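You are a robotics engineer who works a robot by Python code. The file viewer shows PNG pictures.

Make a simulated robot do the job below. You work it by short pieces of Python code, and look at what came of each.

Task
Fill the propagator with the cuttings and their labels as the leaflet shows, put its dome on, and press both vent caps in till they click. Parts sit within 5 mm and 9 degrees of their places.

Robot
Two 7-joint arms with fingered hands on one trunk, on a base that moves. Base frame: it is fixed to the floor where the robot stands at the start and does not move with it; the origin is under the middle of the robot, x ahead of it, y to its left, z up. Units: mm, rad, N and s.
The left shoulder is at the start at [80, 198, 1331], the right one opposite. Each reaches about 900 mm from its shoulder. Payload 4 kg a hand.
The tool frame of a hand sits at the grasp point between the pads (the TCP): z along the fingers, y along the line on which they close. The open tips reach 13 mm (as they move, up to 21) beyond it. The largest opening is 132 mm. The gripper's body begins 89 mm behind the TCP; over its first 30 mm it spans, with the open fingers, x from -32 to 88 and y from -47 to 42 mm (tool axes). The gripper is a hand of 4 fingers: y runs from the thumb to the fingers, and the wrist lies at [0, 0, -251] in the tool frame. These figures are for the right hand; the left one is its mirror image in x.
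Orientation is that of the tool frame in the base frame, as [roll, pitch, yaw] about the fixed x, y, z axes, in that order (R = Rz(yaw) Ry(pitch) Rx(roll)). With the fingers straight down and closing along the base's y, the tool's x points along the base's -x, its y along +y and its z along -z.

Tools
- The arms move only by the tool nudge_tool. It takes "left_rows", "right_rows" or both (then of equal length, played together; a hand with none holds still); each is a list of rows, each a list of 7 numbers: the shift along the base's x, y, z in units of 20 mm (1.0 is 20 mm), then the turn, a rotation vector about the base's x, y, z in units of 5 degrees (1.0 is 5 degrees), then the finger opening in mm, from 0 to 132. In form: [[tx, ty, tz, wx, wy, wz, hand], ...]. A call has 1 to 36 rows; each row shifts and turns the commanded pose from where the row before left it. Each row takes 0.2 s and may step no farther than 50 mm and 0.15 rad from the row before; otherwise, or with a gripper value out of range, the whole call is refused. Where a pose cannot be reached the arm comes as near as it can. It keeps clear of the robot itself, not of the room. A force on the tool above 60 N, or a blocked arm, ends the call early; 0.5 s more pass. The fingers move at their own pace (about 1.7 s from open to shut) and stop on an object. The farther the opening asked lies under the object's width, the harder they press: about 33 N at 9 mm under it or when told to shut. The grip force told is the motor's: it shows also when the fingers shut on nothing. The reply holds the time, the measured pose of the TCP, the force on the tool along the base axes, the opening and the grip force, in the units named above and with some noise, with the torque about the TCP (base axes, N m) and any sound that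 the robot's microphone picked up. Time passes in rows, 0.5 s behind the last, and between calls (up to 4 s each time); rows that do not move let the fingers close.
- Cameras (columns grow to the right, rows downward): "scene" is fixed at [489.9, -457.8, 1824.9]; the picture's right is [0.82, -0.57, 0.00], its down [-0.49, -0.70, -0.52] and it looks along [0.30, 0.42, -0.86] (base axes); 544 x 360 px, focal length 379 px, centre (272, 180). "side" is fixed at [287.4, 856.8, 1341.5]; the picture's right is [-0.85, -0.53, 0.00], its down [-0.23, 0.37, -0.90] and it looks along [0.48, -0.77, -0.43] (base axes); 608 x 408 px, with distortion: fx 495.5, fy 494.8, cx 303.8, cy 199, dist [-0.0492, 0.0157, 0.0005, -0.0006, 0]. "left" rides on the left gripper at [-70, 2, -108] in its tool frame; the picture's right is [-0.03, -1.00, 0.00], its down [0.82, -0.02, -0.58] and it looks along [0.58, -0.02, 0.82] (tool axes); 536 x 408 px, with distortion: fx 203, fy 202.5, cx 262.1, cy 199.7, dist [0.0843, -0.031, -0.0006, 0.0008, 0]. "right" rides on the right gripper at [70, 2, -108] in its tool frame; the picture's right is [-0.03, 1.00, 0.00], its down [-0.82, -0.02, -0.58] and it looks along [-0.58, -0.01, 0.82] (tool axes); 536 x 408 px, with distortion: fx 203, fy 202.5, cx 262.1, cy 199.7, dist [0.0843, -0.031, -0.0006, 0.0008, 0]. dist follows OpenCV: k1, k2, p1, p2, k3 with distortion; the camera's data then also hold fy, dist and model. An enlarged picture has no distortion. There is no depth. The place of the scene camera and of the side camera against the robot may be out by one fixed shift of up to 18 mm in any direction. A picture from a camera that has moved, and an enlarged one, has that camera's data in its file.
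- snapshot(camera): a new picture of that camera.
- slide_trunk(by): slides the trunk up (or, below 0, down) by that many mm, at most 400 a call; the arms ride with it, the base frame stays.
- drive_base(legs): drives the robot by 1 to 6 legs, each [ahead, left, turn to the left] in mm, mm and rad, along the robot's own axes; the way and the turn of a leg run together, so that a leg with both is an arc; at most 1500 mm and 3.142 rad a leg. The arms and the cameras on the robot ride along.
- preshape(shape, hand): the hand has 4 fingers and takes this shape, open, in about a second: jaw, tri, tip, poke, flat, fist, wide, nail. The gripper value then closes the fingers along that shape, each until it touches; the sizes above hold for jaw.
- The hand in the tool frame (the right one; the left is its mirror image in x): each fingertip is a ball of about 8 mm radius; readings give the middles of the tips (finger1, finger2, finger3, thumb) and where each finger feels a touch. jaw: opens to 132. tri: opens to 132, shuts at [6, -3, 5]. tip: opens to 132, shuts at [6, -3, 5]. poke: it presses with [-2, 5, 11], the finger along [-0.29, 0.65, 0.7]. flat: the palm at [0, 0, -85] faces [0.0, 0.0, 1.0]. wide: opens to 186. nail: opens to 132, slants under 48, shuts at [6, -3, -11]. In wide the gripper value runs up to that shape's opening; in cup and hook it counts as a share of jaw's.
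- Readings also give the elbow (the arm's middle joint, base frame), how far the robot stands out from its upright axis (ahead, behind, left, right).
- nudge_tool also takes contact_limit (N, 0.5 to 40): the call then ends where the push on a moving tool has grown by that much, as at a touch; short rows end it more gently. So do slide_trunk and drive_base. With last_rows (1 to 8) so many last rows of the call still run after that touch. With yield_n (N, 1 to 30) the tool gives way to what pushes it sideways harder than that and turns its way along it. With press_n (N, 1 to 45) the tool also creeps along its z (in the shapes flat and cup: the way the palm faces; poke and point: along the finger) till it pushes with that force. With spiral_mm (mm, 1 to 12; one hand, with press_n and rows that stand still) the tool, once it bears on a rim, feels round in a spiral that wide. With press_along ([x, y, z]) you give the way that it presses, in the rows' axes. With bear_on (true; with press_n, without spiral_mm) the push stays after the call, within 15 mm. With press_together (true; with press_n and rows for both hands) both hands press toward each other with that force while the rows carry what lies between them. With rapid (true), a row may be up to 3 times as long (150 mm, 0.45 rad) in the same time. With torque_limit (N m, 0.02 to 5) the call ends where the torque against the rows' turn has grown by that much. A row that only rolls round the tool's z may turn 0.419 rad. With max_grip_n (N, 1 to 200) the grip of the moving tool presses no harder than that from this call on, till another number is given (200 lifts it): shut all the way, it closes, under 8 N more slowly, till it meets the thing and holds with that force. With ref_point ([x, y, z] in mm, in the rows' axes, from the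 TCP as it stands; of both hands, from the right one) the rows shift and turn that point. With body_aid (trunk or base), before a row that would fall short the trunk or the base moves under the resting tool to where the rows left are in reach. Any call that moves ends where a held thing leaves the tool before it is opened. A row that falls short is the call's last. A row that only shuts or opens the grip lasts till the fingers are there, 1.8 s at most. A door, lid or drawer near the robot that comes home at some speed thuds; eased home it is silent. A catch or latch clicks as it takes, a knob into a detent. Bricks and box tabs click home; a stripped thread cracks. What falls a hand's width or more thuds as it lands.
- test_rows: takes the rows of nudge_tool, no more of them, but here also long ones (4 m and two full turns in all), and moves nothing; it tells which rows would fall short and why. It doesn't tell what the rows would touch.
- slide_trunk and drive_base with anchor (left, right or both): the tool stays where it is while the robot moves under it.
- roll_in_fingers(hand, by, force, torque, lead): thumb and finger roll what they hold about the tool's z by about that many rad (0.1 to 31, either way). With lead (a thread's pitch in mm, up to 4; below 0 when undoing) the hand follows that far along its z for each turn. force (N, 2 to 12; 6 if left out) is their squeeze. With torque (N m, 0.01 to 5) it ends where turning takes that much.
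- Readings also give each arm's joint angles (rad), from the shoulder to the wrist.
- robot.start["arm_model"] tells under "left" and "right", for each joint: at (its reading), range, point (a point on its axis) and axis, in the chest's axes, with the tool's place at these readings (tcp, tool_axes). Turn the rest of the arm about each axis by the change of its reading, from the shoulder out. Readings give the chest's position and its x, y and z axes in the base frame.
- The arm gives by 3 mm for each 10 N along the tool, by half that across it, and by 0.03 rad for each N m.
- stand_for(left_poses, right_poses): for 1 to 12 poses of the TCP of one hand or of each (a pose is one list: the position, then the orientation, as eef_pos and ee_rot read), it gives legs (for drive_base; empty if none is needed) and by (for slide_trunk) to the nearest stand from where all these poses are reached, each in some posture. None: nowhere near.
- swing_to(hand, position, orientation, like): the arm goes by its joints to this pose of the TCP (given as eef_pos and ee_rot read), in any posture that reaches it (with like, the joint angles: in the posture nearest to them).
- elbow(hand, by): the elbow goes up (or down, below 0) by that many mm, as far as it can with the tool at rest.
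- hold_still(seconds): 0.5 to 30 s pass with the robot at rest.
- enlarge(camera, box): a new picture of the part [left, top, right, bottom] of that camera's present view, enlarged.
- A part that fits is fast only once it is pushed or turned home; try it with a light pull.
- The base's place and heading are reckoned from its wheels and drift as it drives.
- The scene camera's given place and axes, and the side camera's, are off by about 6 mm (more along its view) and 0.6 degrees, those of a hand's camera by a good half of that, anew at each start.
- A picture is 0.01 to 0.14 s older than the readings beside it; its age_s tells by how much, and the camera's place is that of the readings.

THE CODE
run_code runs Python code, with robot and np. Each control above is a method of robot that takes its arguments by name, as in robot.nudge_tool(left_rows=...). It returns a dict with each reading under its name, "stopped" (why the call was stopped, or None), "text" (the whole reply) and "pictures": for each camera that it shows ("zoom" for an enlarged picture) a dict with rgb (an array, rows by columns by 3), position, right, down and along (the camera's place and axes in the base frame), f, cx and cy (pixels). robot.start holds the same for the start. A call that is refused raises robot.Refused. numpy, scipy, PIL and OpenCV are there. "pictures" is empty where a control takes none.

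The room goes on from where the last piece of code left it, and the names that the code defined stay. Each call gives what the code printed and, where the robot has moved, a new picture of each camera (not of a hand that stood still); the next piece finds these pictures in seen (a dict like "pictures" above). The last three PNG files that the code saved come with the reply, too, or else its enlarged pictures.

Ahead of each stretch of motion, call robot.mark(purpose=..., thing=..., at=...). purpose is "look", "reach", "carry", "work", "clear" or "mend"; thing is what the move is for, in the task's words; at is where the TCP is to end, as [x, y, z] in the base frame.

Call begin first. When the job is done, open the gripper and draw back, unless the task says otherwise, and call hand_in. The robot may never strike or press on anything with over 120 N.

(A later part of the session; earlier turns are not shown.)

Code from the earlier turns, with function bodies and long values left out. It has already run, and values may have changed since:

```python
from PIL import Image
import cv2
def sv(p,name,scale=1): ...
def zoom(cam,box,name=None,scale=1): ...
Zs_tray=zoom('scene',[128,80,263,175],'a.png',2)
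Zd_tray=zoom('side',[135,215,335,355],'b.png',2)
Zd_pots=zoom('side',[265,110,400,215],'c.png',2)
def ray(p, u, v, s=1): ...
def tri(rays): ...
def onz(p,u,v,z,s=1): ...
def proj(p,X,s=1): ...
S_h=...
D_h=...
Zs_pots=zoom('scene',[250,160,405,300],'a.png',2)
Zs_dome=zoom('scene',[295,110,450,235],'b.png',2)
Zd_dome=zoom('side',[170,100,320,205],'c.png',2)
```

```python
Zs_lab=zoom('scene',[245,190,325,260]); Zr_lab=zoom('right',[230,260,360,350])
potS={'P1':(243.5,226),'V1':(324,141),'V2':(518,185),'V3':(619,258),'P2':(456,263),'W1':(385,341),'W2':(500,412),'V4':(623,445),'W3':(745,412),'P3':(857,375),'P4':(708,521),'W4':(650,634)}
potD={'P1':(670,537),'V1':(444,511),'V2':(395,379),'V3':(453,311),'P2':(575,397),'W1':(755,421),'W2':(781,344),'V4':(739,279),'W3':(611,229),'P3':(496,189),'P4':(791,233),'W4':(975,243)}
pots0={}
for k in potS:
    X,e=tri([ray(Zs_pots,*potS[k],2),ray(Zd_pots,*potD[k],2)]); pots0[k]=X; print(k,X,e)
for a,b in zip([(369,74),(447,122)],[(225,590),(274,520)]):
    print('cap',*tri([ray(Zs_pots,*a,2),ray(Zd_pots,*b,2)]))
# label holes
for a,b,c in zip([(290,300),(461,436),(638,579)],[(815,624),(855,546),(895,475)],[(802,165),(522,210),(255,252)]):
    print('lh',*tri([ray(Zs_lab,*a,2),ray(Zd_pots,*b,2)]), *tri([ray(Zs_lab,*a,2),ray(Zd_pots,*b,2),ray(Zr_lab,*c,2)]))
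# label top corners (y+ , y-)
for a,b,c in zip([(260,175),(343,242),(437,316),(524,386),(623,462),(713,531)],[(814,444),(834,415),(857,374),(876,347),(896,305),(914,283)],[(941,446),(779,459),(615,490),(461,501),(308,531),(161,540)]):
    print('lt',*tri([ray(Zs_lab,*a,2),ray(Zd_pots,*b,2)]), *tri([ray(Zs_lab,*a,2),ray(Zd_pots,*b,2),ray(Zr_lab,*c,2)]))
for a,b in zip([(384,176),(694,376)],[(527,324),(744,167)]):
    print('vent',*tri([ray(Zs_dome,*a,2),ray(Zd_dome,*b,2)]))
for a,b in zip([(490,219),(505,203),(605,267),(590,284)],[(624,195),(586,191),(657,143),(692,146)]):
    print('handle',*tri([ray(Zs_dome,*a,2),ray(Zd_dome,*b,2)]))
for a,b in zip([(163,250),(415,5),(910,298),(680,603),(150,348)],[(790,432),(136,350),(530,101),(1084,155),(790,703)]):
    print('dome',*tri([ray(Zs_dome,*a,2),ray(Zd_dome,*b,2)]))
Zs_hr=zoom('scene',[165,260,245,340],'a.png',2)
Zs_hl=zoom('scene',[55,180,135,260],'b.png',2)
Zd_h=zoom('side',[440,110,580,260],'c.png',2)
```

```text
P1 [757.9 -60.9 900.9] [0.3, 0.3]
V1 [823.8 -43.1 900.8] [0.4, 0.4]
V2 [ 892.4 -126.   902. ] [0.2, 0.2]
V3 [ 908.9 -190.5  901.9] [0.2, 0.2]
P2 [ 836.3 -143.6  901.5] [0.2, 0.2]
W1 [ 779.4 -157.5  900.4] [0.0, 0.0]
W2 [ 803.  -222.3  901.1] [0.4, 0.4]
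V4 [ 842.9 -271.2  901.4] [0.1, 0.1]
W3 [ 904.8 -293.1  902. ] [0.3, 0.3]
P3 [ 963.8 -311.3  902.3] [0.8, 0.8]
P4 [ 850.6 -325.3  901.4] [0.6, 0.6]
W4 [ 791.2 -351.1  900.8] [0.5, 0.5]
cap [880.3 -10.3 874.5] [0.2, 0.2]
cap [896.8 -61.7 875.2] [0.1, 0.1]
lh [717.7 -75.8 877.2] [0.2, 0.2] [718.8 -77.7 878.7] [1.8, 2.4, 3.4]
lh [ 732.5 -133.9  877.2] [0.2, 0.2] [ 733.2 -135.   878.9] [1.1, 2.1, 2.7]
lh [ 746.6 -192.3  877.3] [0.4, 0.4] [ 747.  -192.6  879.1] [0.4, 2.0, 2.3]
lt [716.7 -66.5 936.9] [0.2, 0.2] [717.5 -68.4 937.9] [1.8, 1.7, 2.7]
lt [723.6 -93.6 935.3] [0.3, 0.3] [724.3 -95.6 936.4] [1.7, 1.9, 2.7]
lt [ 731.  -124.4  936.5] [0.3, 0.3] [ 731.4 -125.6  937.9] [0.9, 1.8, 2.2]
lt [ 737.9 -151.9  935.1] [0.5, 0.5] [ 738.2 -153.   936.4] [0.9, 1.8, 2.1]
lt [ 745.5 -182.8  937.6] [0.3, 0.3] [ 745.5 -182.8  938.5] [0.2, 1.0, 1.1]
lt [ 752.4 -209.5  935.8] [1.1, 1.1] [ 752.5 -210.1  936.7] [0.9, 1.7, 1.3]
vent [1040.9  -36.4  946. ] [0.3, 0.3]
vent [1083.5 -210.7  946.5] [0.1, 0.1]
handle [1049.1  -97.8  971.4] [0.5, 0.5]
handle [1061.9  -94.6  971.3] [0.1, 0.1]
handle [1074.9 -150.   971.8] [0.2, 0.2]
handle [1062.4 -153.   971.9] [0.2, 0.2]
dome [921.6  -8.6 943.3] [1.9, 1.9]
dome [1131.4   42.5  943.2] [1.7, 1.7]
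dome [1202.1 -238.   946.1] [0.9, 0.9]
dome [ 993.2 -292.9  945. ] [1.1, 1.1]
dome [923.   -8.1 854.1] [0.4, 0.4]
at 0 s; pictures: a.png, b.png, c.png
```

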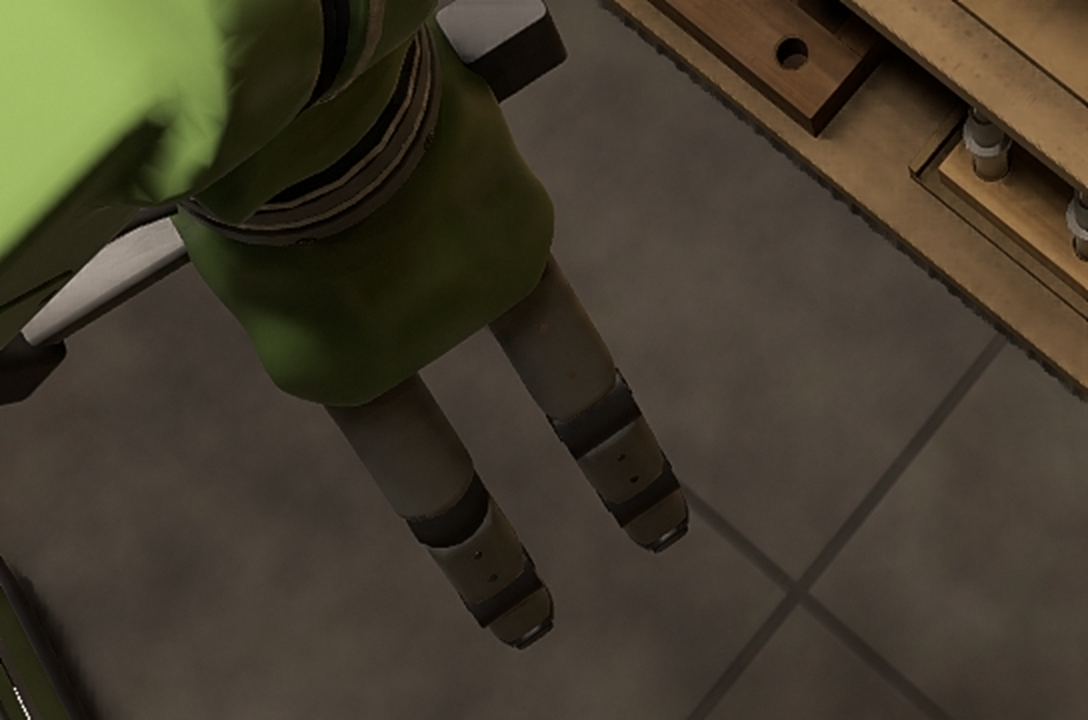

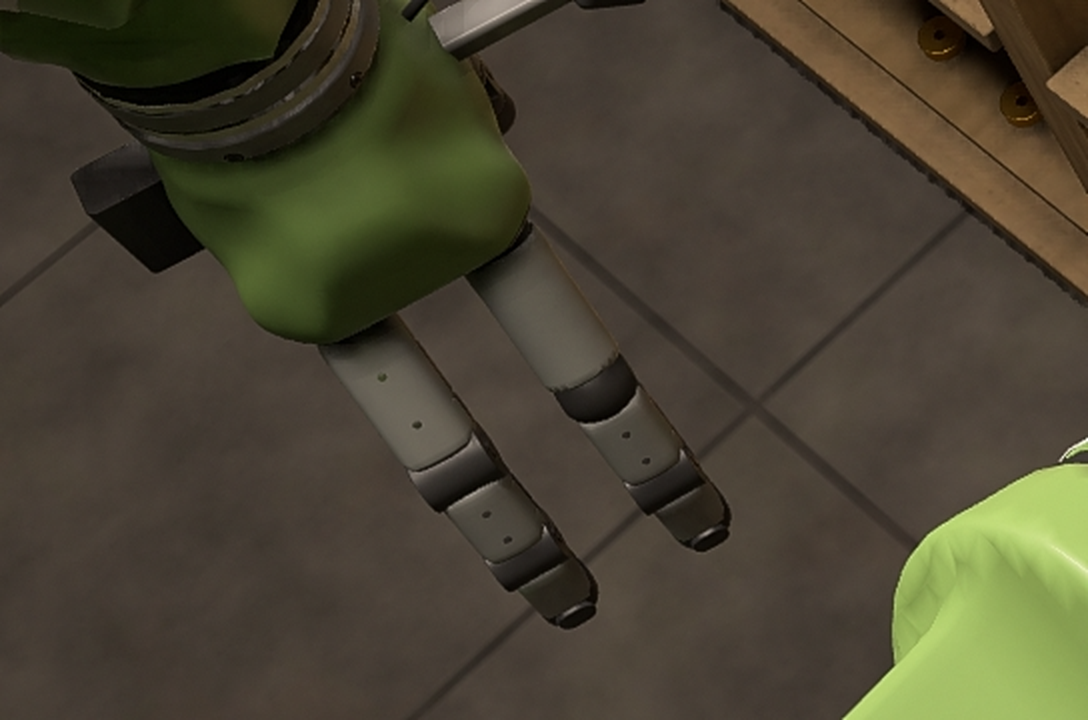

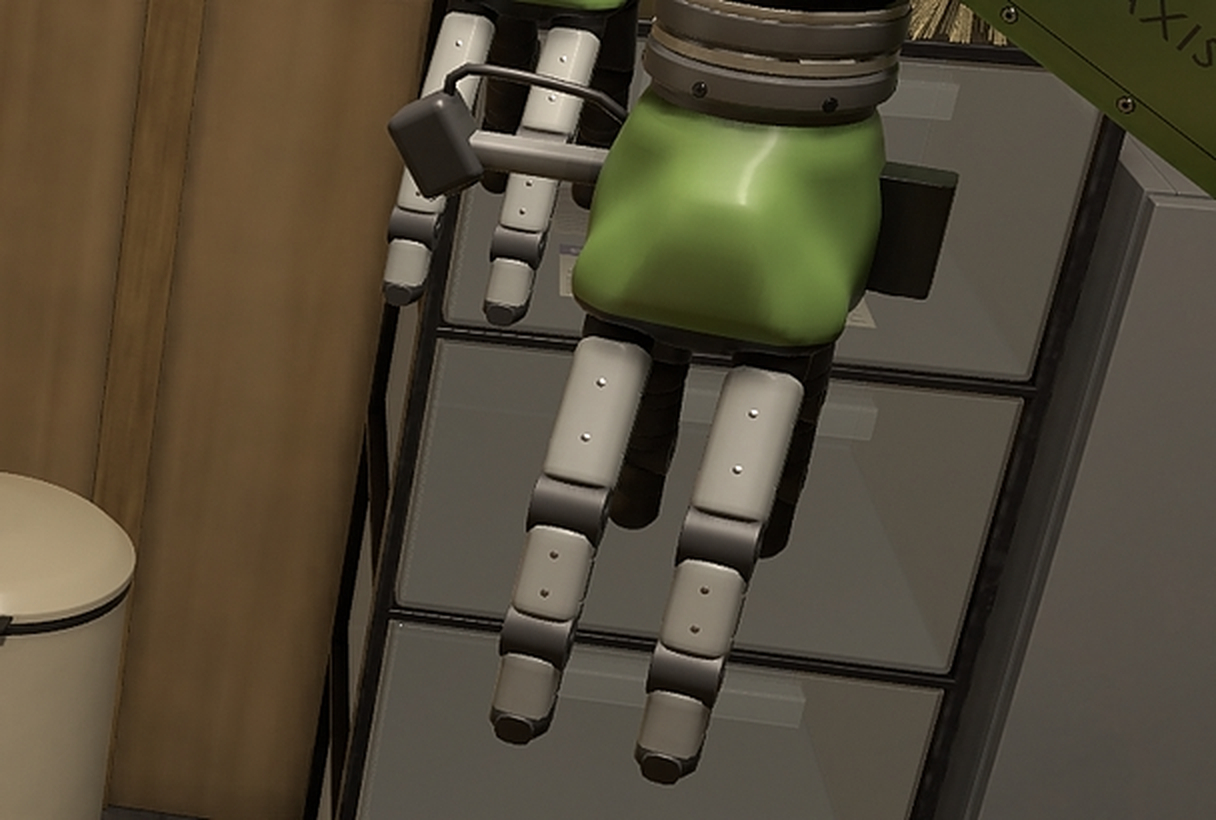

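```python
from scipy.spatial.transform import Rotation as Rot
from PIL import ImageDraw
def Rm(e): return Rot.from_euler('xyz',e).as_matrix()
def tips(r,h):
    R=Rm(r[h+'_ee_rot']); return np.array(r[h+'_eef_pos'])+np.array(r[h+'_fingertips'])@R.T
def overlay(p,pts,name,s=2,rad=None,col=(0,255,255),lines=()):
    im=Image.fromarray(p['rgb']); im=im.resize((int(im.width*s),int(im.height*s)),Image.LANCZOS); d=ImageDraw.Draw(im)
    if len(pts):
      for X,(u,v) in zip(np.atleast_2d(pts),proj(p,pts,s)):
        d.line([u-4,v,u+4,v],fill=col); d.line([u,v-4,u,v+4],fill=col)
        if rad:
            rr=rad*p['f']*s/((X-p['position'])@p['along']); d.ellipse([u-rr,v-rr,u+rr,v+rr],outline=col)
    for L in lines:
        d.line([tuple(q) for q in proj(p,L,s)],fill=col)
    im.save(name)
st=robot.start
T=np.r_[tips(st,'left'),tips(st,'right')]
print(T)
for p,n in [(Zs_hr,'a'),(Zs_hl,'b'),(Zd_h,'c')]:
    overlay(p,T,n+'.png',rad=8); print(proj(p,T,2))
```

```text
[[ 389.3  189.1  981.6]
 [ 352.8  188.7  982.1]
 [ 352.7   40.6  981.6]
 [ 389.3   40.8  982.1]
 [ 462.3 -110.8  981. ]
 [ 499.1 -110.2  981.7]
 [ 498.5 -258.3  981.3]
 [ 462.8 -258.3  981.7]]
[[-452.4 -616.6]
 [-577.5 -551.4]
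 [-373.4 -141.2]
 [-242.9 -217.2]
 [ 270.4   88.9]
 [ 397.5    5.4]
 [ 695.4  501.2]
 [ 564.5  591.9]]
[[ 537.6  103.4]
 [ 412.5  168.6]
 [ 616.6  578.8]
 [ 747.1  502.8]
 [1260.4  808.9]
 [1387.5  725.4]
 [1685.4 1221.2]
 [1554.5 1311.9]]
[[483.3 698.1]
 [626.6 732.3]
 [724.  521.8]
 [598.7 493.4]
 [477.3 299.3]
 [376.6 279.1]
 [474.6 171.7]
 [563.7 185.6]]
at 0 s; pictures: a.png, b.png, c.png
```

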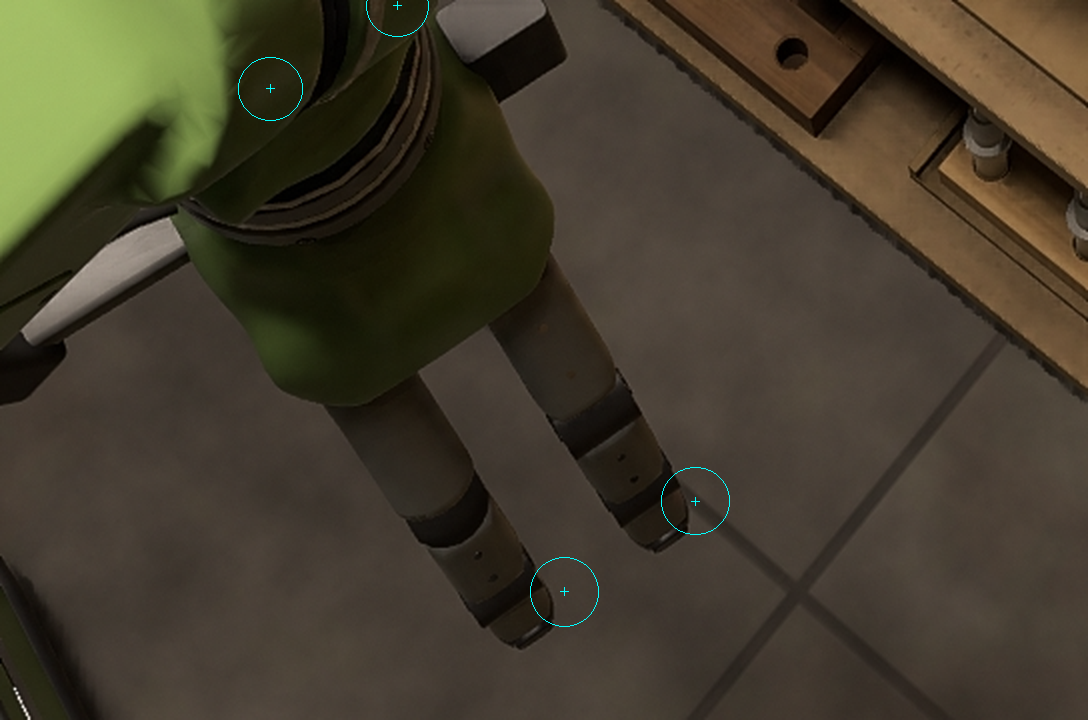

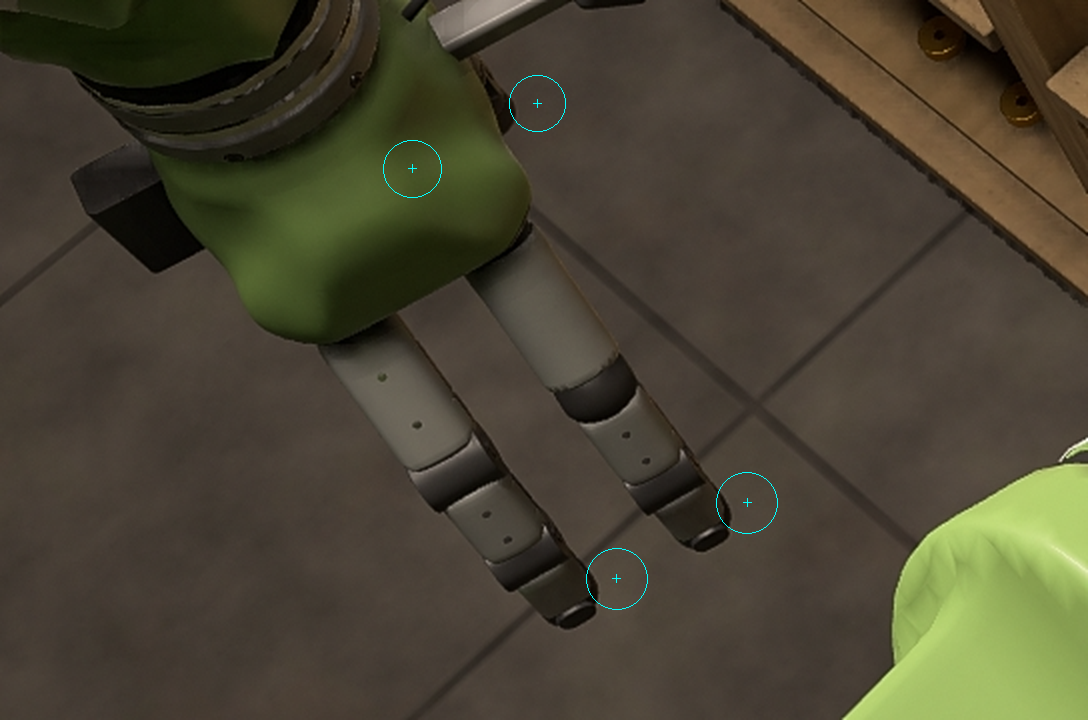

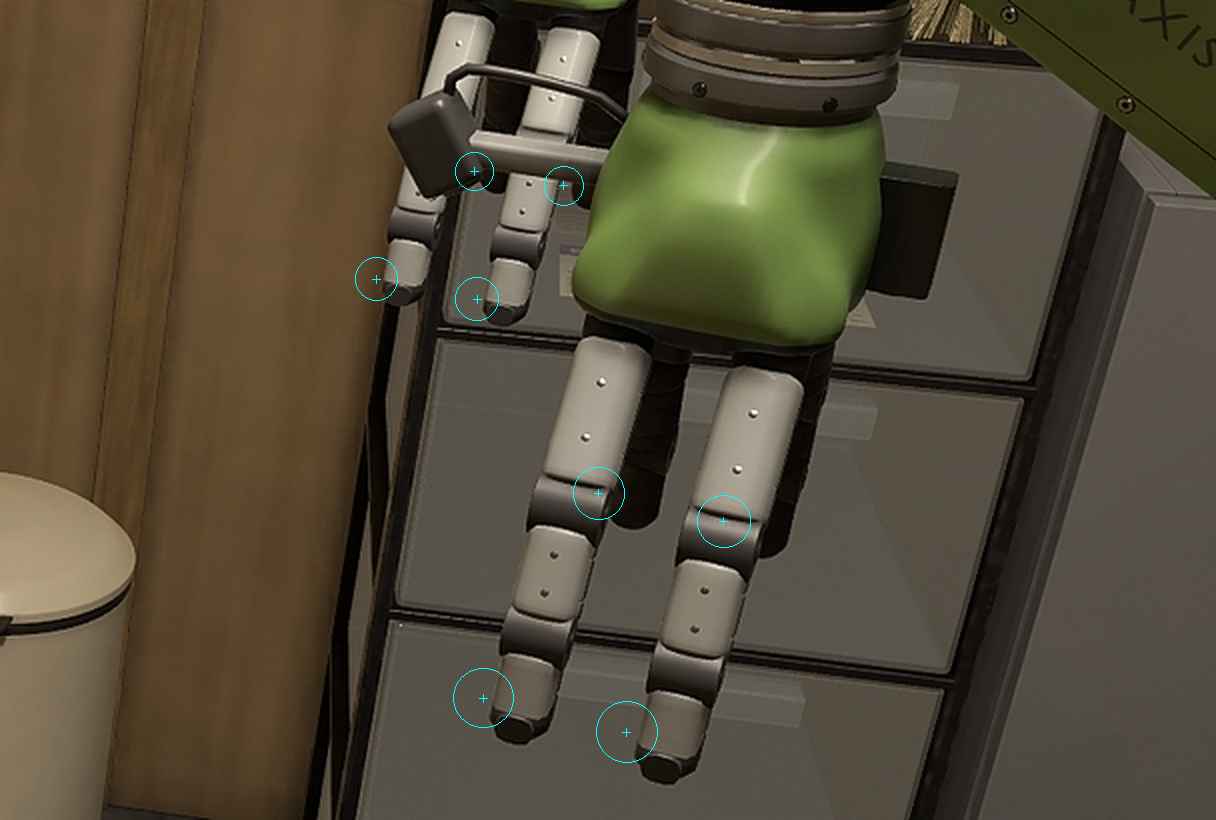

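```python
S0=robot.snapshot(camera='scene')['pictures']['scene']; D0=robot.snapshot(camera='side')['pictures']['side']; L0=robot.snapshot(camera='left')['pictures']['left']; R0=robot.snapshot(camera='right')['pictures']['right']
def gam(p,g=0.6):
    q=dict(p); q['rgb']=(255*(p['rgb']/255.)**g).astype(np.uint8); return q
sv(gam(S0),'a.png',2.5); sv(gam(D0),'b.png',2.2); sv(gam(L0),'c.png',2)
```

```text
at 0 s; pictures: a.png, b.png, c.png
```

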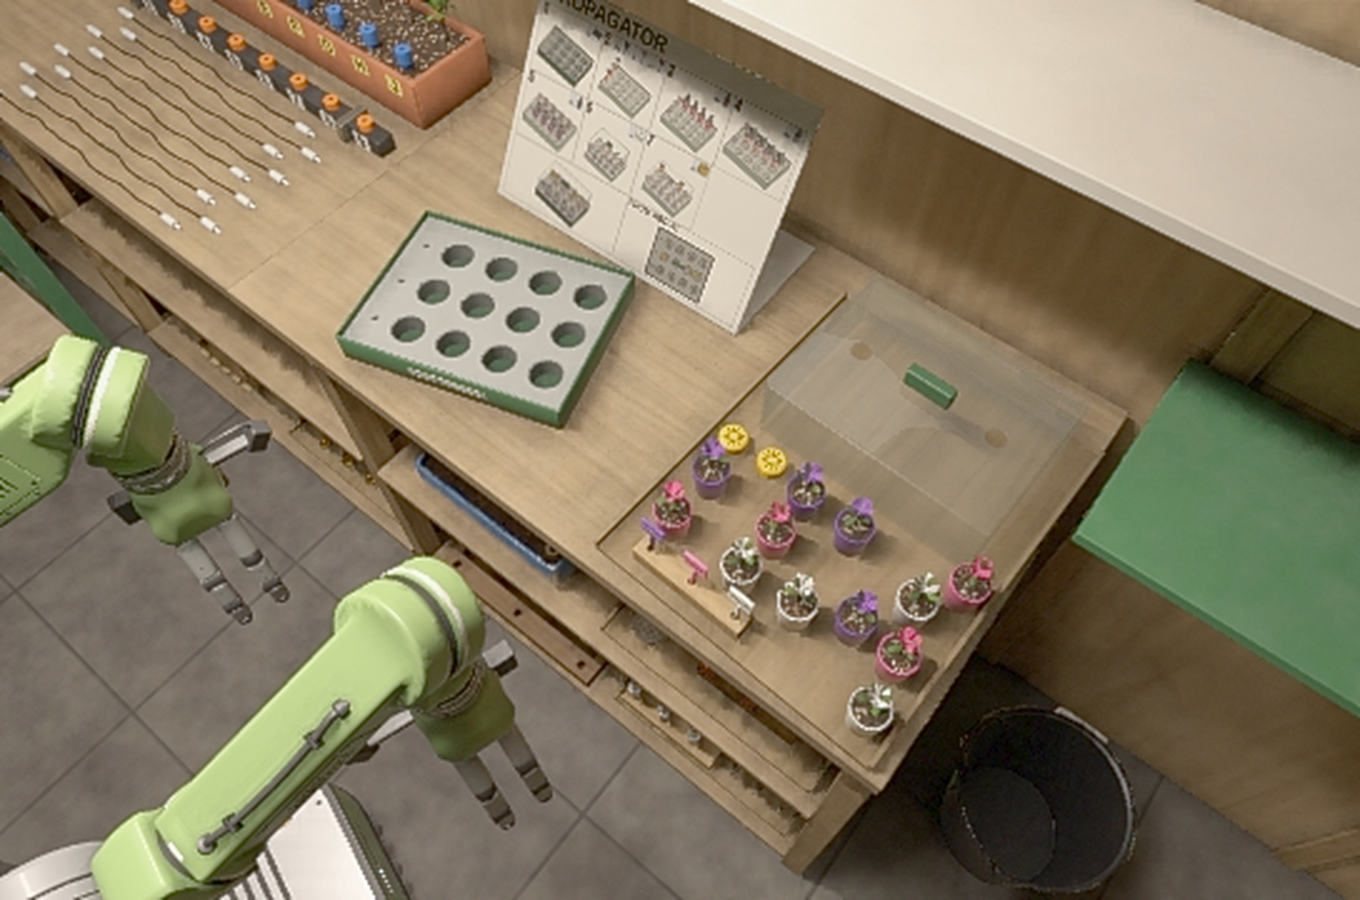

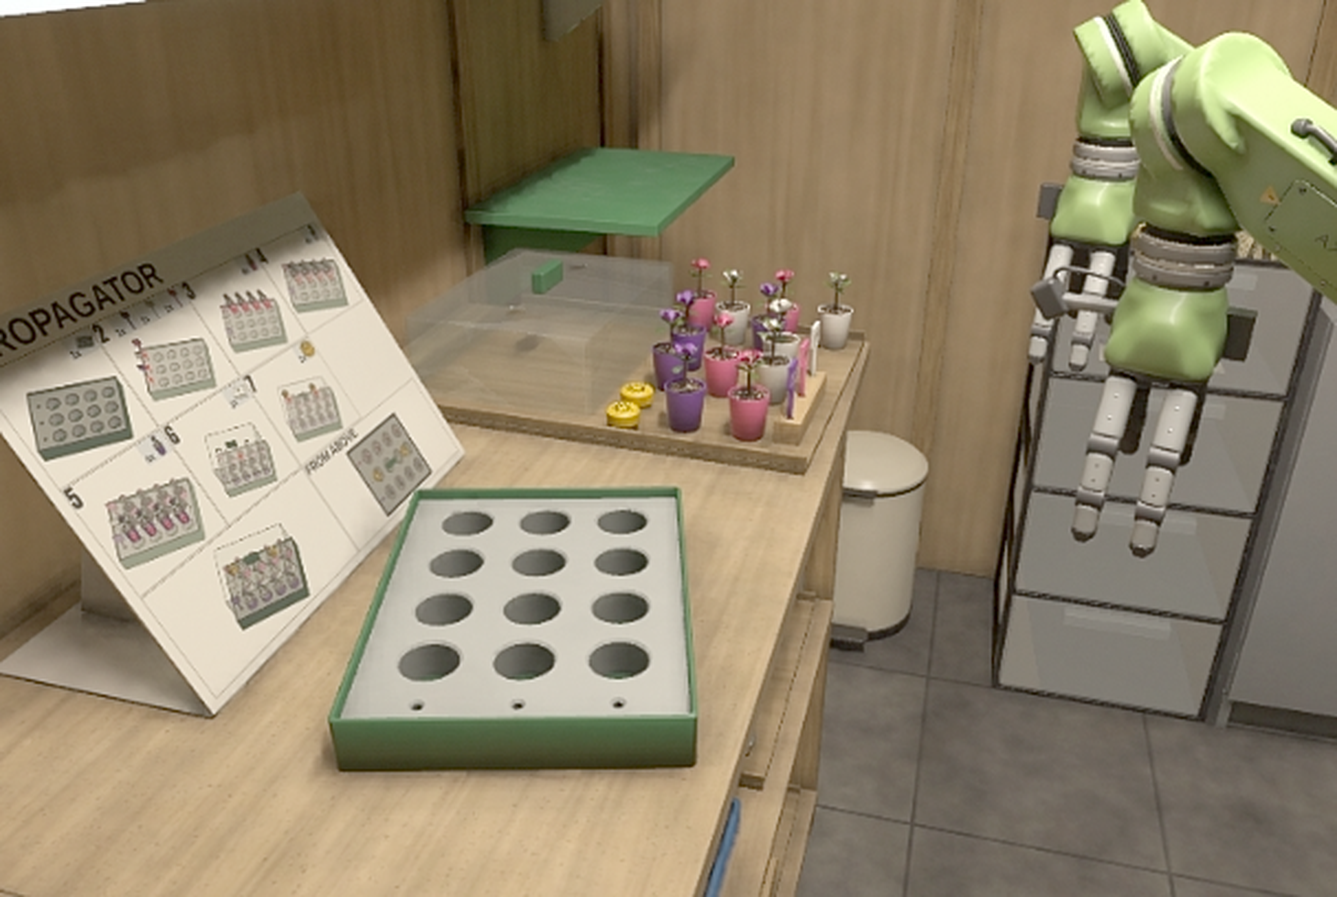

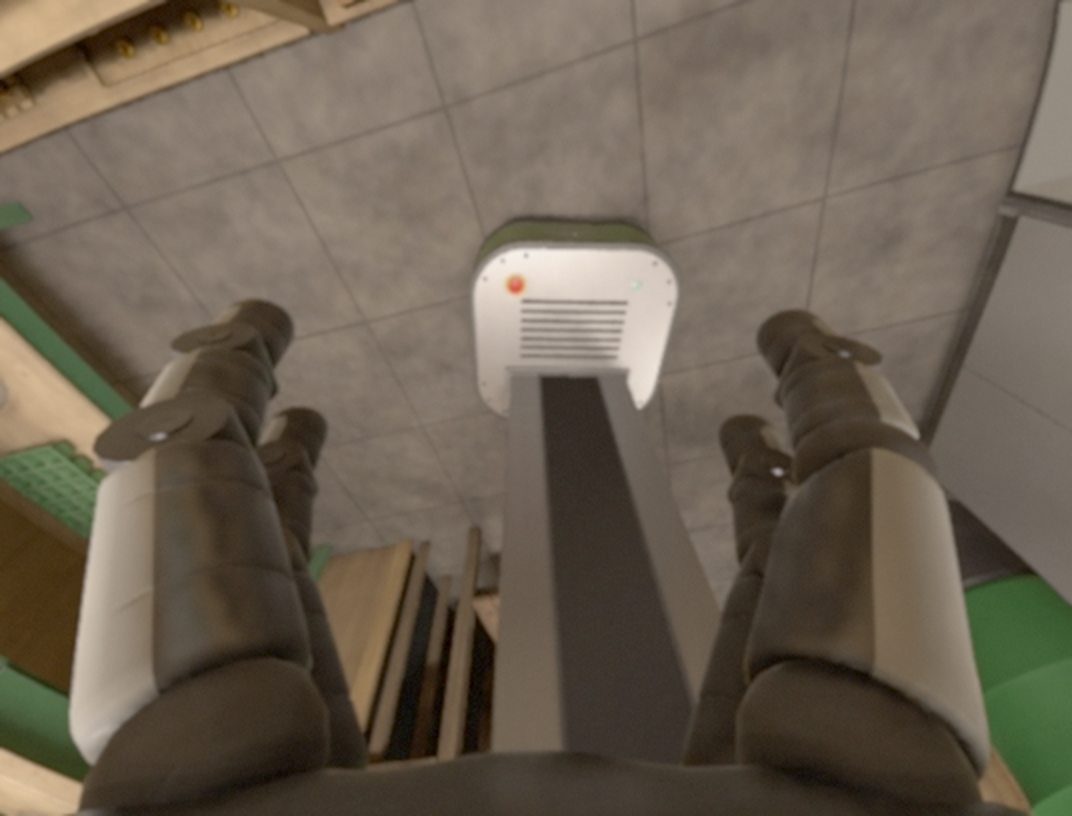

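```python
zt=843.5
E=np.array([onz(S0,u,v,zt,2.5) for u,v in [(0,110),(226,289),(880,793),(1130,415),(820,235),(520,70)]]); print(E)
d=E[2]-E[0]; d/=np.linalg.norm(d); print(d*1000, np.degrees(np.arctan2(d[1],d[0]))+90)
tv=-d; nv=np.array([tv[1],-tv[0],0]); n0=E[1]@nv; print(nv*1000,n0)
def nt(X): X=np.atleast_2d(X); return np.c_[X@nv-n0,X@tv,X[:,2]]
print(nt(E))
print('shelf front if z=')
for z in [1200,1250,1300,1350,1400,1450]:
    print(z, nt([onz(S0,690,0,z,2.5),onz(S0,1360,305,z,2.5),onz(S0,1195,0,z,2.5),onz(S0,1360,68,z,2.5)]).round(0).tolist())
print('side white edge')
for z in [1250,1270,1290,1300,1310]:
    print(z, nt([onz(D0,0,22,z,2.2),onz(D0,190,0,z,2.2)]).round(0).tolist())
for a,b in [((738,333),(466,455)),((499,190),(213,715)),((826,108),(301,192))]:
    X,e=tri([ray(S0,*a,2.5),ray(D0,*b,2.2)]); print('leaf',X,e,nt(X))
X,e=tri([ray(S0,1075,538,2.5),ray(D0,659,220,2.2)]); print('green',X,e,nt(X))
for z in [250,300,350,400]:
    print(z,[onz(L0,u,v,z,2)[:2].round(0).tolist() for u,v in [(472,300),(485,258),(520,242),(640,244),(670,262),(679,295),(480,400),(575,219),(505,228),(650,232)]])
```

```text
[[ 319.3 1126.7  843.5]
 [ 471.8  582.8  843.5]
 [ 762.8 -414.   843.5]
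 [1312.5 -252.1  843.5]
 [1189.5  200.7  843.5]
 [1023.5  749.9  843.5]]
[ 276.7 -961.     0. ] 16.060513142729235
[961.  276.7   0. ] 614.6251433934856
[[   3.9  994.4  843.5]
 [   0.   429.5  843.5]
 [   3.9 -608.8  843.5]
 [ 576.9 -605.3  843.5]
 [ 583.9 -136.2  843.5]
 [ 576.4  437.5  843.5]]
shelf front if z=
1200 [[468.0, 8.0, 1200.0], [495.0, -697.0, 1200.0], [810.0, -415.0, 1200.0], [808.0, -592.0, 1200.0]]
1250 [[409.0, -39.0, 1250.0], [434.0, -687.0, 1250.0], [723.0, -428.0, 1250.0], [721.0, -590.0, 1250.0]]
1300 [[350.0, -85.0, 1300.0], [373.0, -678.0, 1300.0], [637.0, -441.0, 1300.0], [635.0, -589.0, 1300.0]]
1350 [[290.0, -132.0, 1350.0], [311.0, -668.0, 1350.0], [550.0, -453.0, 1350.0], [549.0, -588.0, 1350.0]]
1400 [[231.0, -179.0, 1400.0], [250.0, -658.0, 1400.0], [464.0, -466.0, 1400.0], [463.0, -586.0, 1400.0]]
1450 [[172.0, -225.0, 1450.0], [189.0, -649.0, 1450.0], [378.0, -479.0, 1450.0], [376.0, -585.0, 1450.0]]
side white edge
1250 [[939.0, -260.0, 1250.0], [959.0, -605.0, 1250.0]]
1270 [[712.0, -40.0, 1270.0], [727.0, -310.0, 1270.0]]
1290 [[484.0, 179.0, 1290.0], [495.0, -15.0, 1290.0]]
1300 [[371.0, 289.0, 1300.0], [380.0, 132.0, 1300.0]]
1310 [[257.0, 398.0, 1310.0], [264.0, 279.0, 1310.0]]
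leaf [986.5 122.9 849.5] [2.3, 2.3] [[ 367.3 -154.8  849.5]]
leaf [860.1 524.8 852.9] [1.0, 1.0] [[357.1 266.3 852.9]]
leaf [1126.3  166.6 1110.2] [0.9, 0.9] [[ 513.8 -151.5 1110.2]]
green [1044.9 -346.8  980.1] [2.8, 2.8] [[ 293.5 -622.3  980.1]]
250 [[103.0, 223.0], [192.0, 192.0], [224.0, 121.0], [225.0, -116.0], [191.0, -183.0], [123.0, -219.0], [-163.0, 216.0], [268.0, 17.0], [249.0, 151.0], [247.0, -131.0]]
300 [[123.0, 217.0], [206.0, 187.0], [237.0, 121.0], [237.0, -102.0], [206.0, -165.0], [141.0, -199.0], [-128.0, 210.0], [278.0, 23.0], [260.0, 149.0], [258.0, -116.0]]
350 [[143.0, 210.0], [221.0, 183.0], [250.0, 121.0], [250.0, -88.0], [220.0, -148.0], [160.0, -179.0], [-92.0, 204.0], [289.0, 29.0], [272.0, 147.0], [270.0, -101.0]]
400 [[163.0, 204.0], [236.0, 178.0], [263.0, 121.0], [263.0, -75.0], [235.0, -130.0], [179.0, -159.0], [-56.0, 199.0], [299.0, 35.0], [283.0, 145.0], [281.0, -87.0]]
at 0 s; pictures: none, as the robot has not moved
```

```python
off=np.array([12,-2,3.])
Zw=zoom('side',[470,0,608,150]); Zw2=zoom('scene',[120,210,230,310]); Zw3=zoom('scene',[0,120,110,220])
def grid(h):
    c=np.array(st[h+'_eef_pos'])-off
    L=[np.array([c,c+[0,0,350]])]
    for dz in [200,251,275,300,325]:
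        a=np.linspace(0,2*np.pi,40); L.append(c+np.c_[50*np.cos(a),50*np.sin(a),0*a+dz])
    return L
overlay(gam(Zw),[], 'a.png',lines=grid('left')+grid('right'))
overlay(gam(Zw2),[], 'b.png',lines=grid('right'))
overlay(gam(Zw3),[], 'c.png',lines=grid('left'))
```

```text
at 0 s; pictures: a.png, b.png, c.png
```

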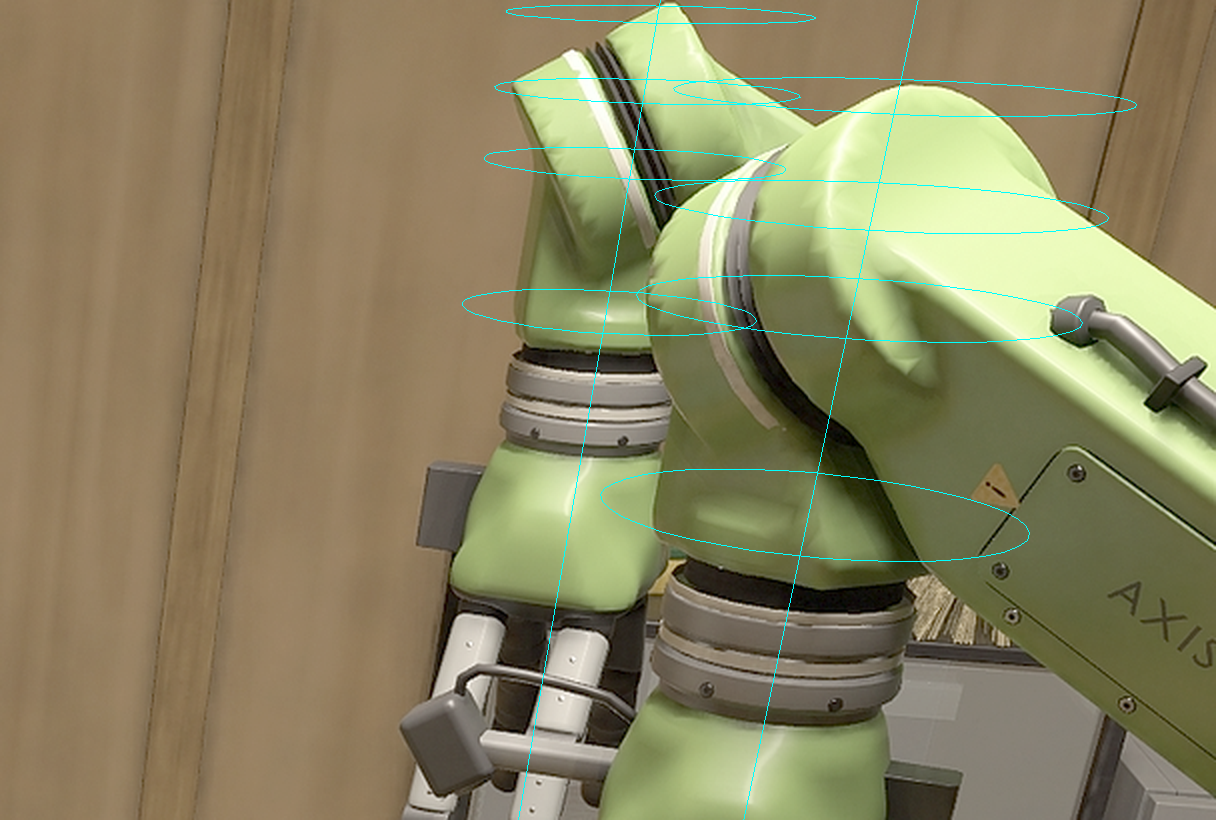

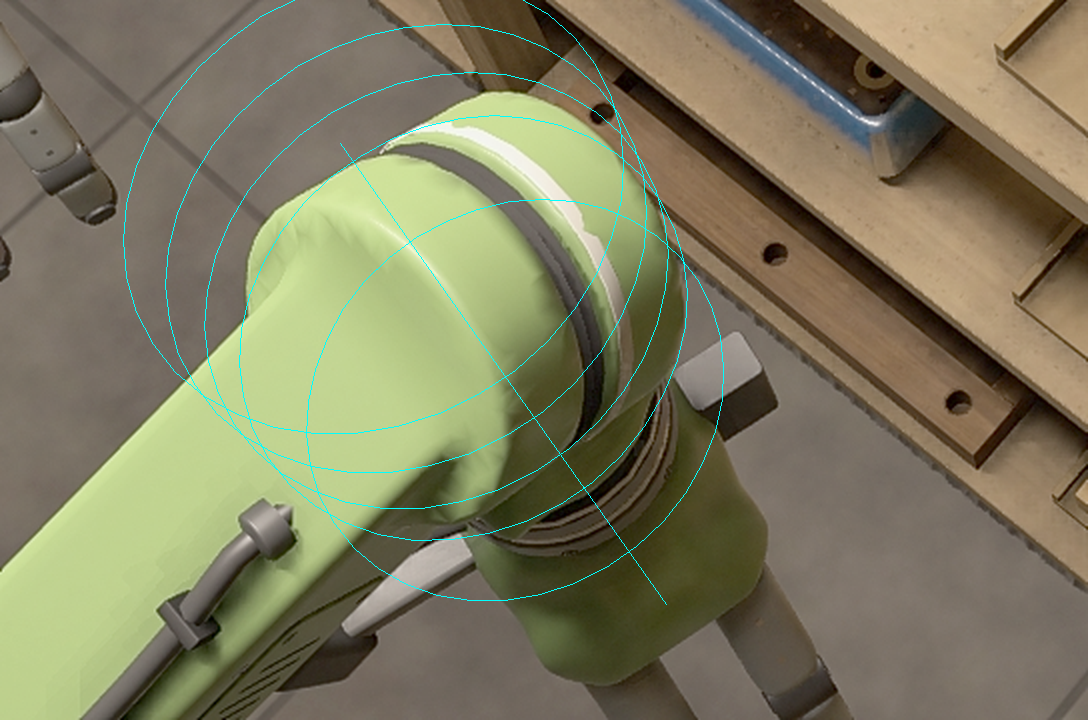

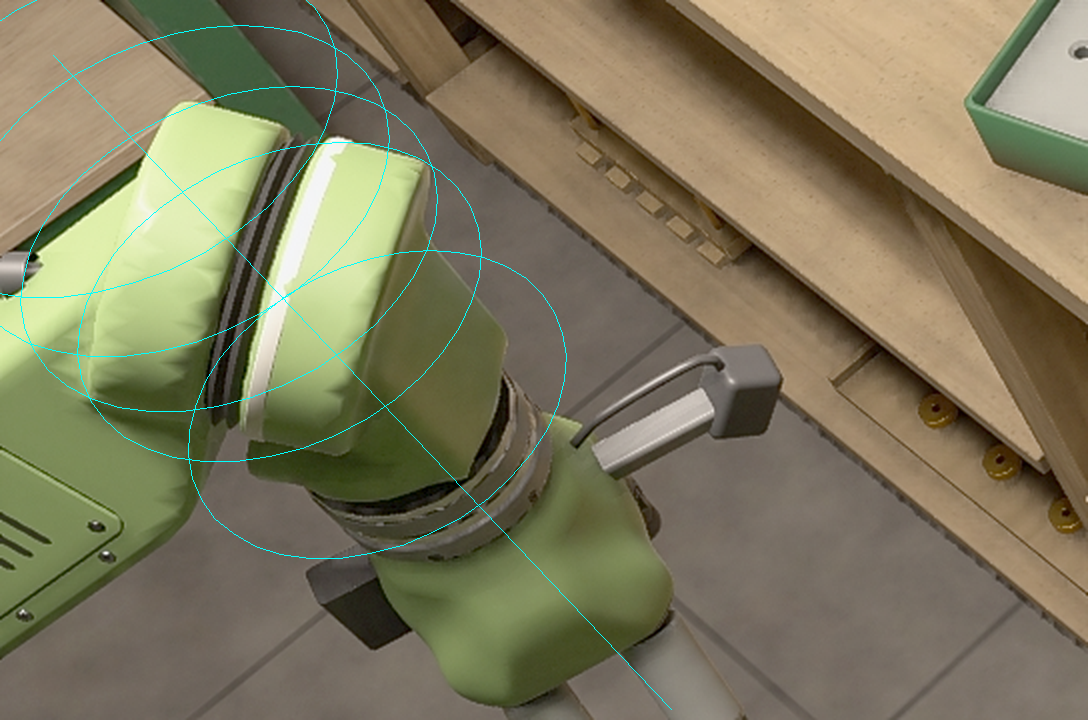

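```python
Zsh_d=zoom('side',[0,0,110,70],'a.png',2)
Zsh_s1=zoom('scene',[270,0,360,60],'b.png',2)
Zsh_s2=zoom('scene',[454,70,544,130],'c.png',2)
from scipy.optimize import least_squares
AM=st['arm_model']
def fk(h,q):
    m=AM[h]; R=np.eye(3); t=np.zeros(3); P=[]
    for i in range(7):
        a=np.array(m['axis'][i]); a=a/np.linalg.norm(a); p=np.array(m['point'][i])
        P.append(R@p+t)
        Ri=Rot.from_rotvec(a*(q[i]-m['at'][i])).as_matrix()
        t=R@(p-Ri@p)+t; R=R@Ri
    return R@np.array(m['tcp'])+t, R@np.array(m['tool_axes']).T, np.array(P)
def Rdown(yaw):  # yaw=0: tool y along +y, x along -x
    return Rot.from_euler('z',yaw).as_matrix()@np.diag([-1,1,-1.])
def ik(h,p,R,q0):
    m=AM[h]; lo,hi=np.array(m['range']).T
    def f(q):
        a,B,_=fk(h,q); return np.r_[a-p,200*Rot.from_matrix(B@R.T).as_rotvec(),0.3*(q-q0)]
    s=least_squares(f,np.clip(q0,lo+.021,hi-.021),bounds=(lo+.02,hi-.02)); return s.x,np.linalg.norm(s.fun[:6])
q=np.array(AM['right']['at'])
for dz in [-460,-400,-350,-300,-250]:
    out=[]
    for r_ in [250,300,350,400,500,550,575,600,625,640]:
        qq,e=ik('right',np.array([78+r_,-197.5,dz]),Rdown(0),q); out.append(round(e))
    print(dz,out)
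```

```text
-460 [0, 0, 0, 0, 0, 0, 0, 0, 8, 17]
-400 [0, 0, 0, 0, 0, 0, 0, 0, 0, 6]
-350 [0, 0, 0, 0, 0, 0, 0, 0, 0, 0]
-300 [25, 25, 21, 7, 0, 0, 0, 0, 0, 0]
-250 [55, 53, 50, 38, 0, 0, 0, 0, 0, 0]
at 0 s; pictures: a.png, b.png, c.png
```

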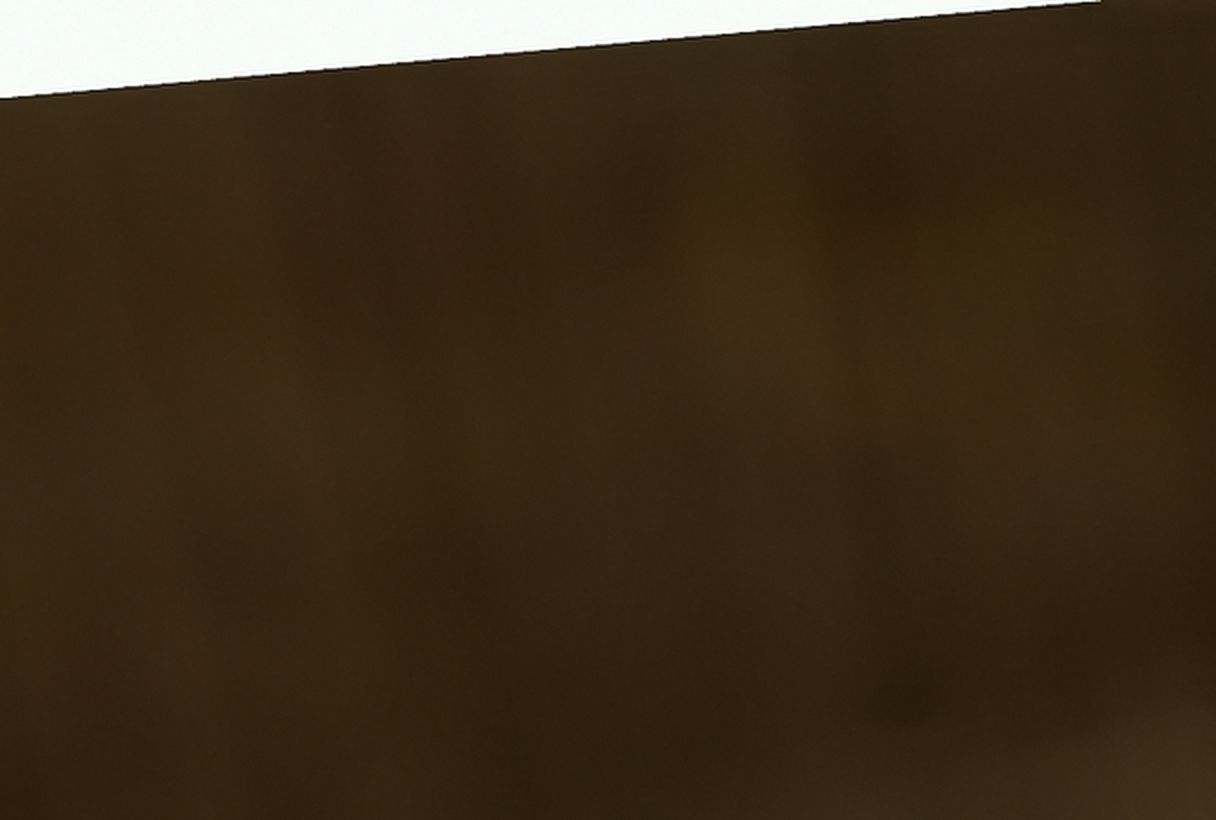

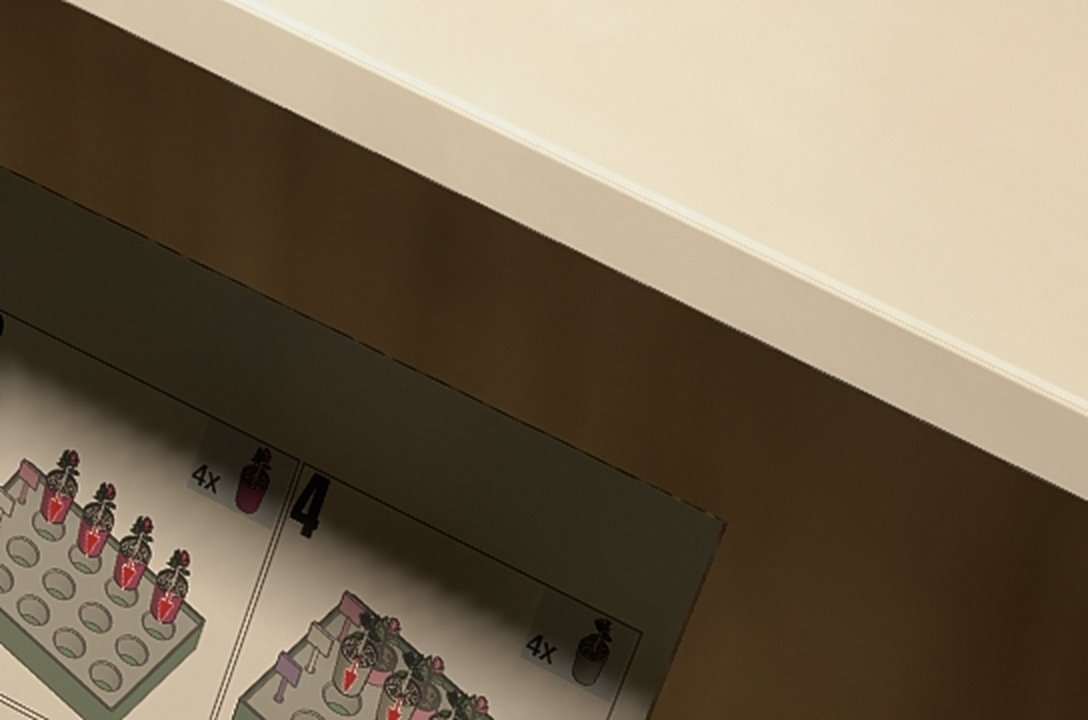

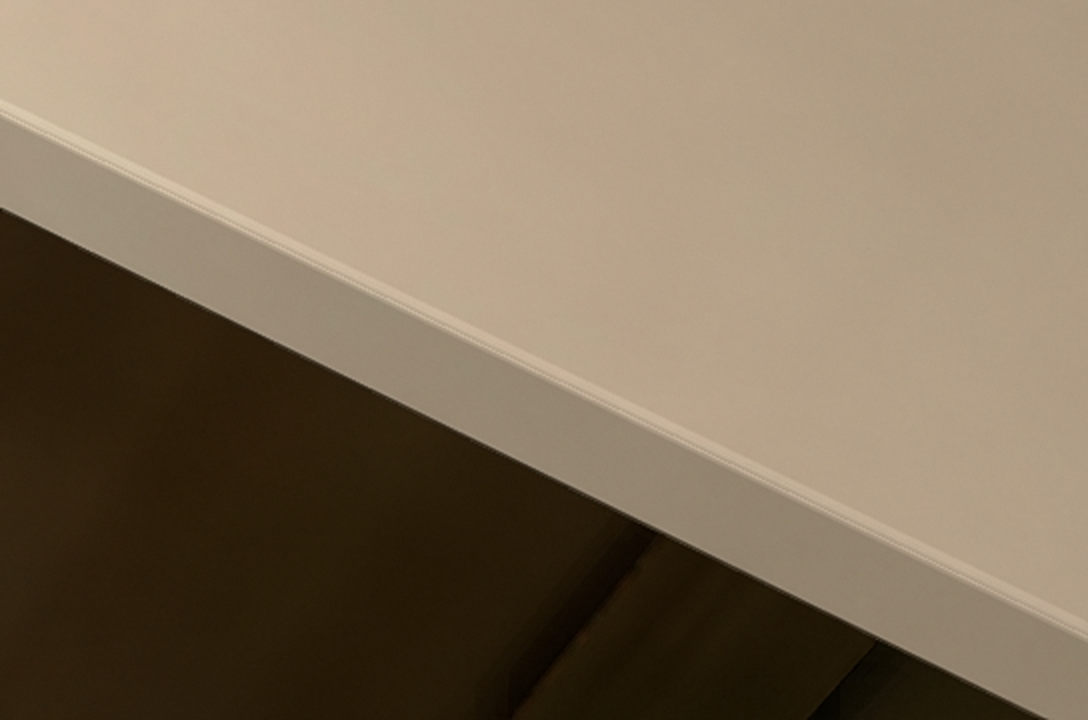

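```python
o,d1=ray(Zsh_s1,62,0,2); _,d2=ray(Zsh_s2,1040,719,2); nS=np.cross(d1,d2)
for u,v in [(0,99),(1100,1)]:
    oo,dd=ray(Zsh_d,u,v,2); X=oo+dd*((o-oo)@nS)/(dd@nS); print(X,nt(X))
for z in [1300,1305,1310]: print(z,nt([onz(Zsh_s1,62,0,z,2),onz(Zsh_s2,1040,719,z,2)]).tolist())
for z in [1320,1325,1330]: print(z,nt([onz(Zsh_s1,225,0,z,2),onz(Zsh_s2,1087,630,z,2)]).tolist())
holes0={}
for k in 'bmf':
    for i,(a,b) in enumerate(zip(S_h[k],D_h[k])): holes0[k+str(i+1)]=tri([ray(Zs_tray,*a,2),ray(Zd_tray,*b,2)])[0]
targets={**{k:v+off for k,v in pots0.items()},**{k:v+off for k,v in holes0.items()},
 'lb':np.array([721,465,915])+off,'lf':np.array([612,393,915])+off,'dome':np.array([1062,-124,962])+off,'Lw':np.array([749,-196,925])+off,'Lv':np.array([720,-80,925])+off,'cap':np.array([897,-62,866])+off,'trayc':np.array([738,321,980])+off}
def rel(B,th,X):
    c,s=np.cos(th),np.sin(th); d=X[:2]-B; return np.array([c*d[0]+s*d[1],-s*d[0]+c*d[1]])
for thd in [16,25,35,45,55]:
  th=np.radians(thd); best=None
  for tt in range(-250,200,10):
    B=((n0+12-310)*nv+tt*tv)[:2]
    rr={k:rel(B,th,X)-[80,-198] for k,X in targets.items()}
    m=max(np.linalg.norm(v) for v in rr.values())
    if best is None or m<best[0]: best=(m,tt,B,rr)
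  m,tt,B,rr=best
  print(thd,round(m),tt,B,{k:(round(np.linalg.norm(v)),round(np.degrees(np.arctan2(v[1],v[0])))) for k,v in rr.items() if k in['P3','W4','b1','b4','f1','f4','lb','lf','dome','Lv','Lw','cap','trayc','P1']})
```

```text
[ 829.4  569.4 1305.4] [[ 339.9  317.7 1305.4]]
[ 875.   411.9 1305.7] [[ 340.2  153.7 1305.7]]
1300 [[347.90139695628557, -83.36642266864247, 1300.0], [350.328067319408, -678.4192111535226, 1300.0]]
1305 [[342.01076251688755, -88.05396024698649, 1305.0], [344.41431733073273, -677.4384996512333, 1305.0]]
1310 [[336.12012807748954, -92.74149782533063, 1310.0], [338.5005673420577, -676.4577881489441, 1310.0]]
1320 [[342.92673610515817, -125.09258754113105, 1320.0], [347.0696825693517, -674.1460219539587, 1320.0]]
1325 [[336.85202683008526, -129.55259477129607, 1325.0], [340.9539458981192, -673.1687798831451, 1325.0]]
1330 [[330.77731755501225, -134.01260200146118, 1330.0], [334.83820922688676, -672.1915378123315, 1330.0]]
16 634 -20 [309.8  68.4] {'P1': (331, -10), 'P3': (576, -38), 'W4': (442, -51), 'b1': (612, 43), 'b4': (558, 25), 'f1': (497, 49), 'f4': (428, 27), 'lb': (634, 47), 'lf': (524, 54), 'dome': (633, -18), 'Lw': (334, -33), 'Lv': (291, -12), 'cap': (469, -12), 'trayc': (520, 38)}
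25 610 -20 [309.8  68.4] {'P1': (304, -22), 'P3': (562, -50), 'W4': (436, -64), 'b1': (580, 35), 'b4': (525, 15), 'f1': (466, 42), 'f4': (395, 18), 'lb': (603, 39), 'lf': (494, 46), 'dome': (610, -30), 'Lw': (319, -47), 'Lv': (266, -26), 'cap': (443, -23), 'trayc': (488, 29)}
35 583 -40 [315.3  49.2] {'P1': (275, -34), 'P3': (541, -62), 'W4': (421, -78), 'b1': (557, 27), 'b4': (497, 7), 'f1': (446, 35), 'f4': (367, 10), 'lb': (581, 31), 'lf': (476, 39), 'dome': (583, -41), 'Lw': (297, -61), 'Lv': (238, -39), 'cap': (415, -35), 'trayc': (463, 22)}
45 561 -60 [320.9  29.9] {'P1': (253, -47), 'P3': (527, -75), 'W4': (414, -91), 'b1': (535, 18), 'b4': (471, -3), 'f1': (426, 27), 'f4': (341, 1), 'lb': (560, 22), 'lf': (457, 32), 'dome': (561, -52), 'Lw': (283, -76), 'Lv': (216, -53), 'cap': (392, -47), 'trayc': (439, 13)}
55 546 -90 [329.2   1.1] {'P1': (233, -59), 'P3': (513, -86), 'W4': (406, -104), 'b1': (520, 10), 'b4': (452, -12), 'f1': (414, 19), 'f4': (323, -8), 'lb': (546, 14), 'lf': (446, 24), 'dome': (543, -63), 'Lw': (270, -89), 'Lv': (198, -65), 'cap': (372, -58), 'trayc': (423, 5)}
at 0 s; pictures: none, as the robot has not moved
```

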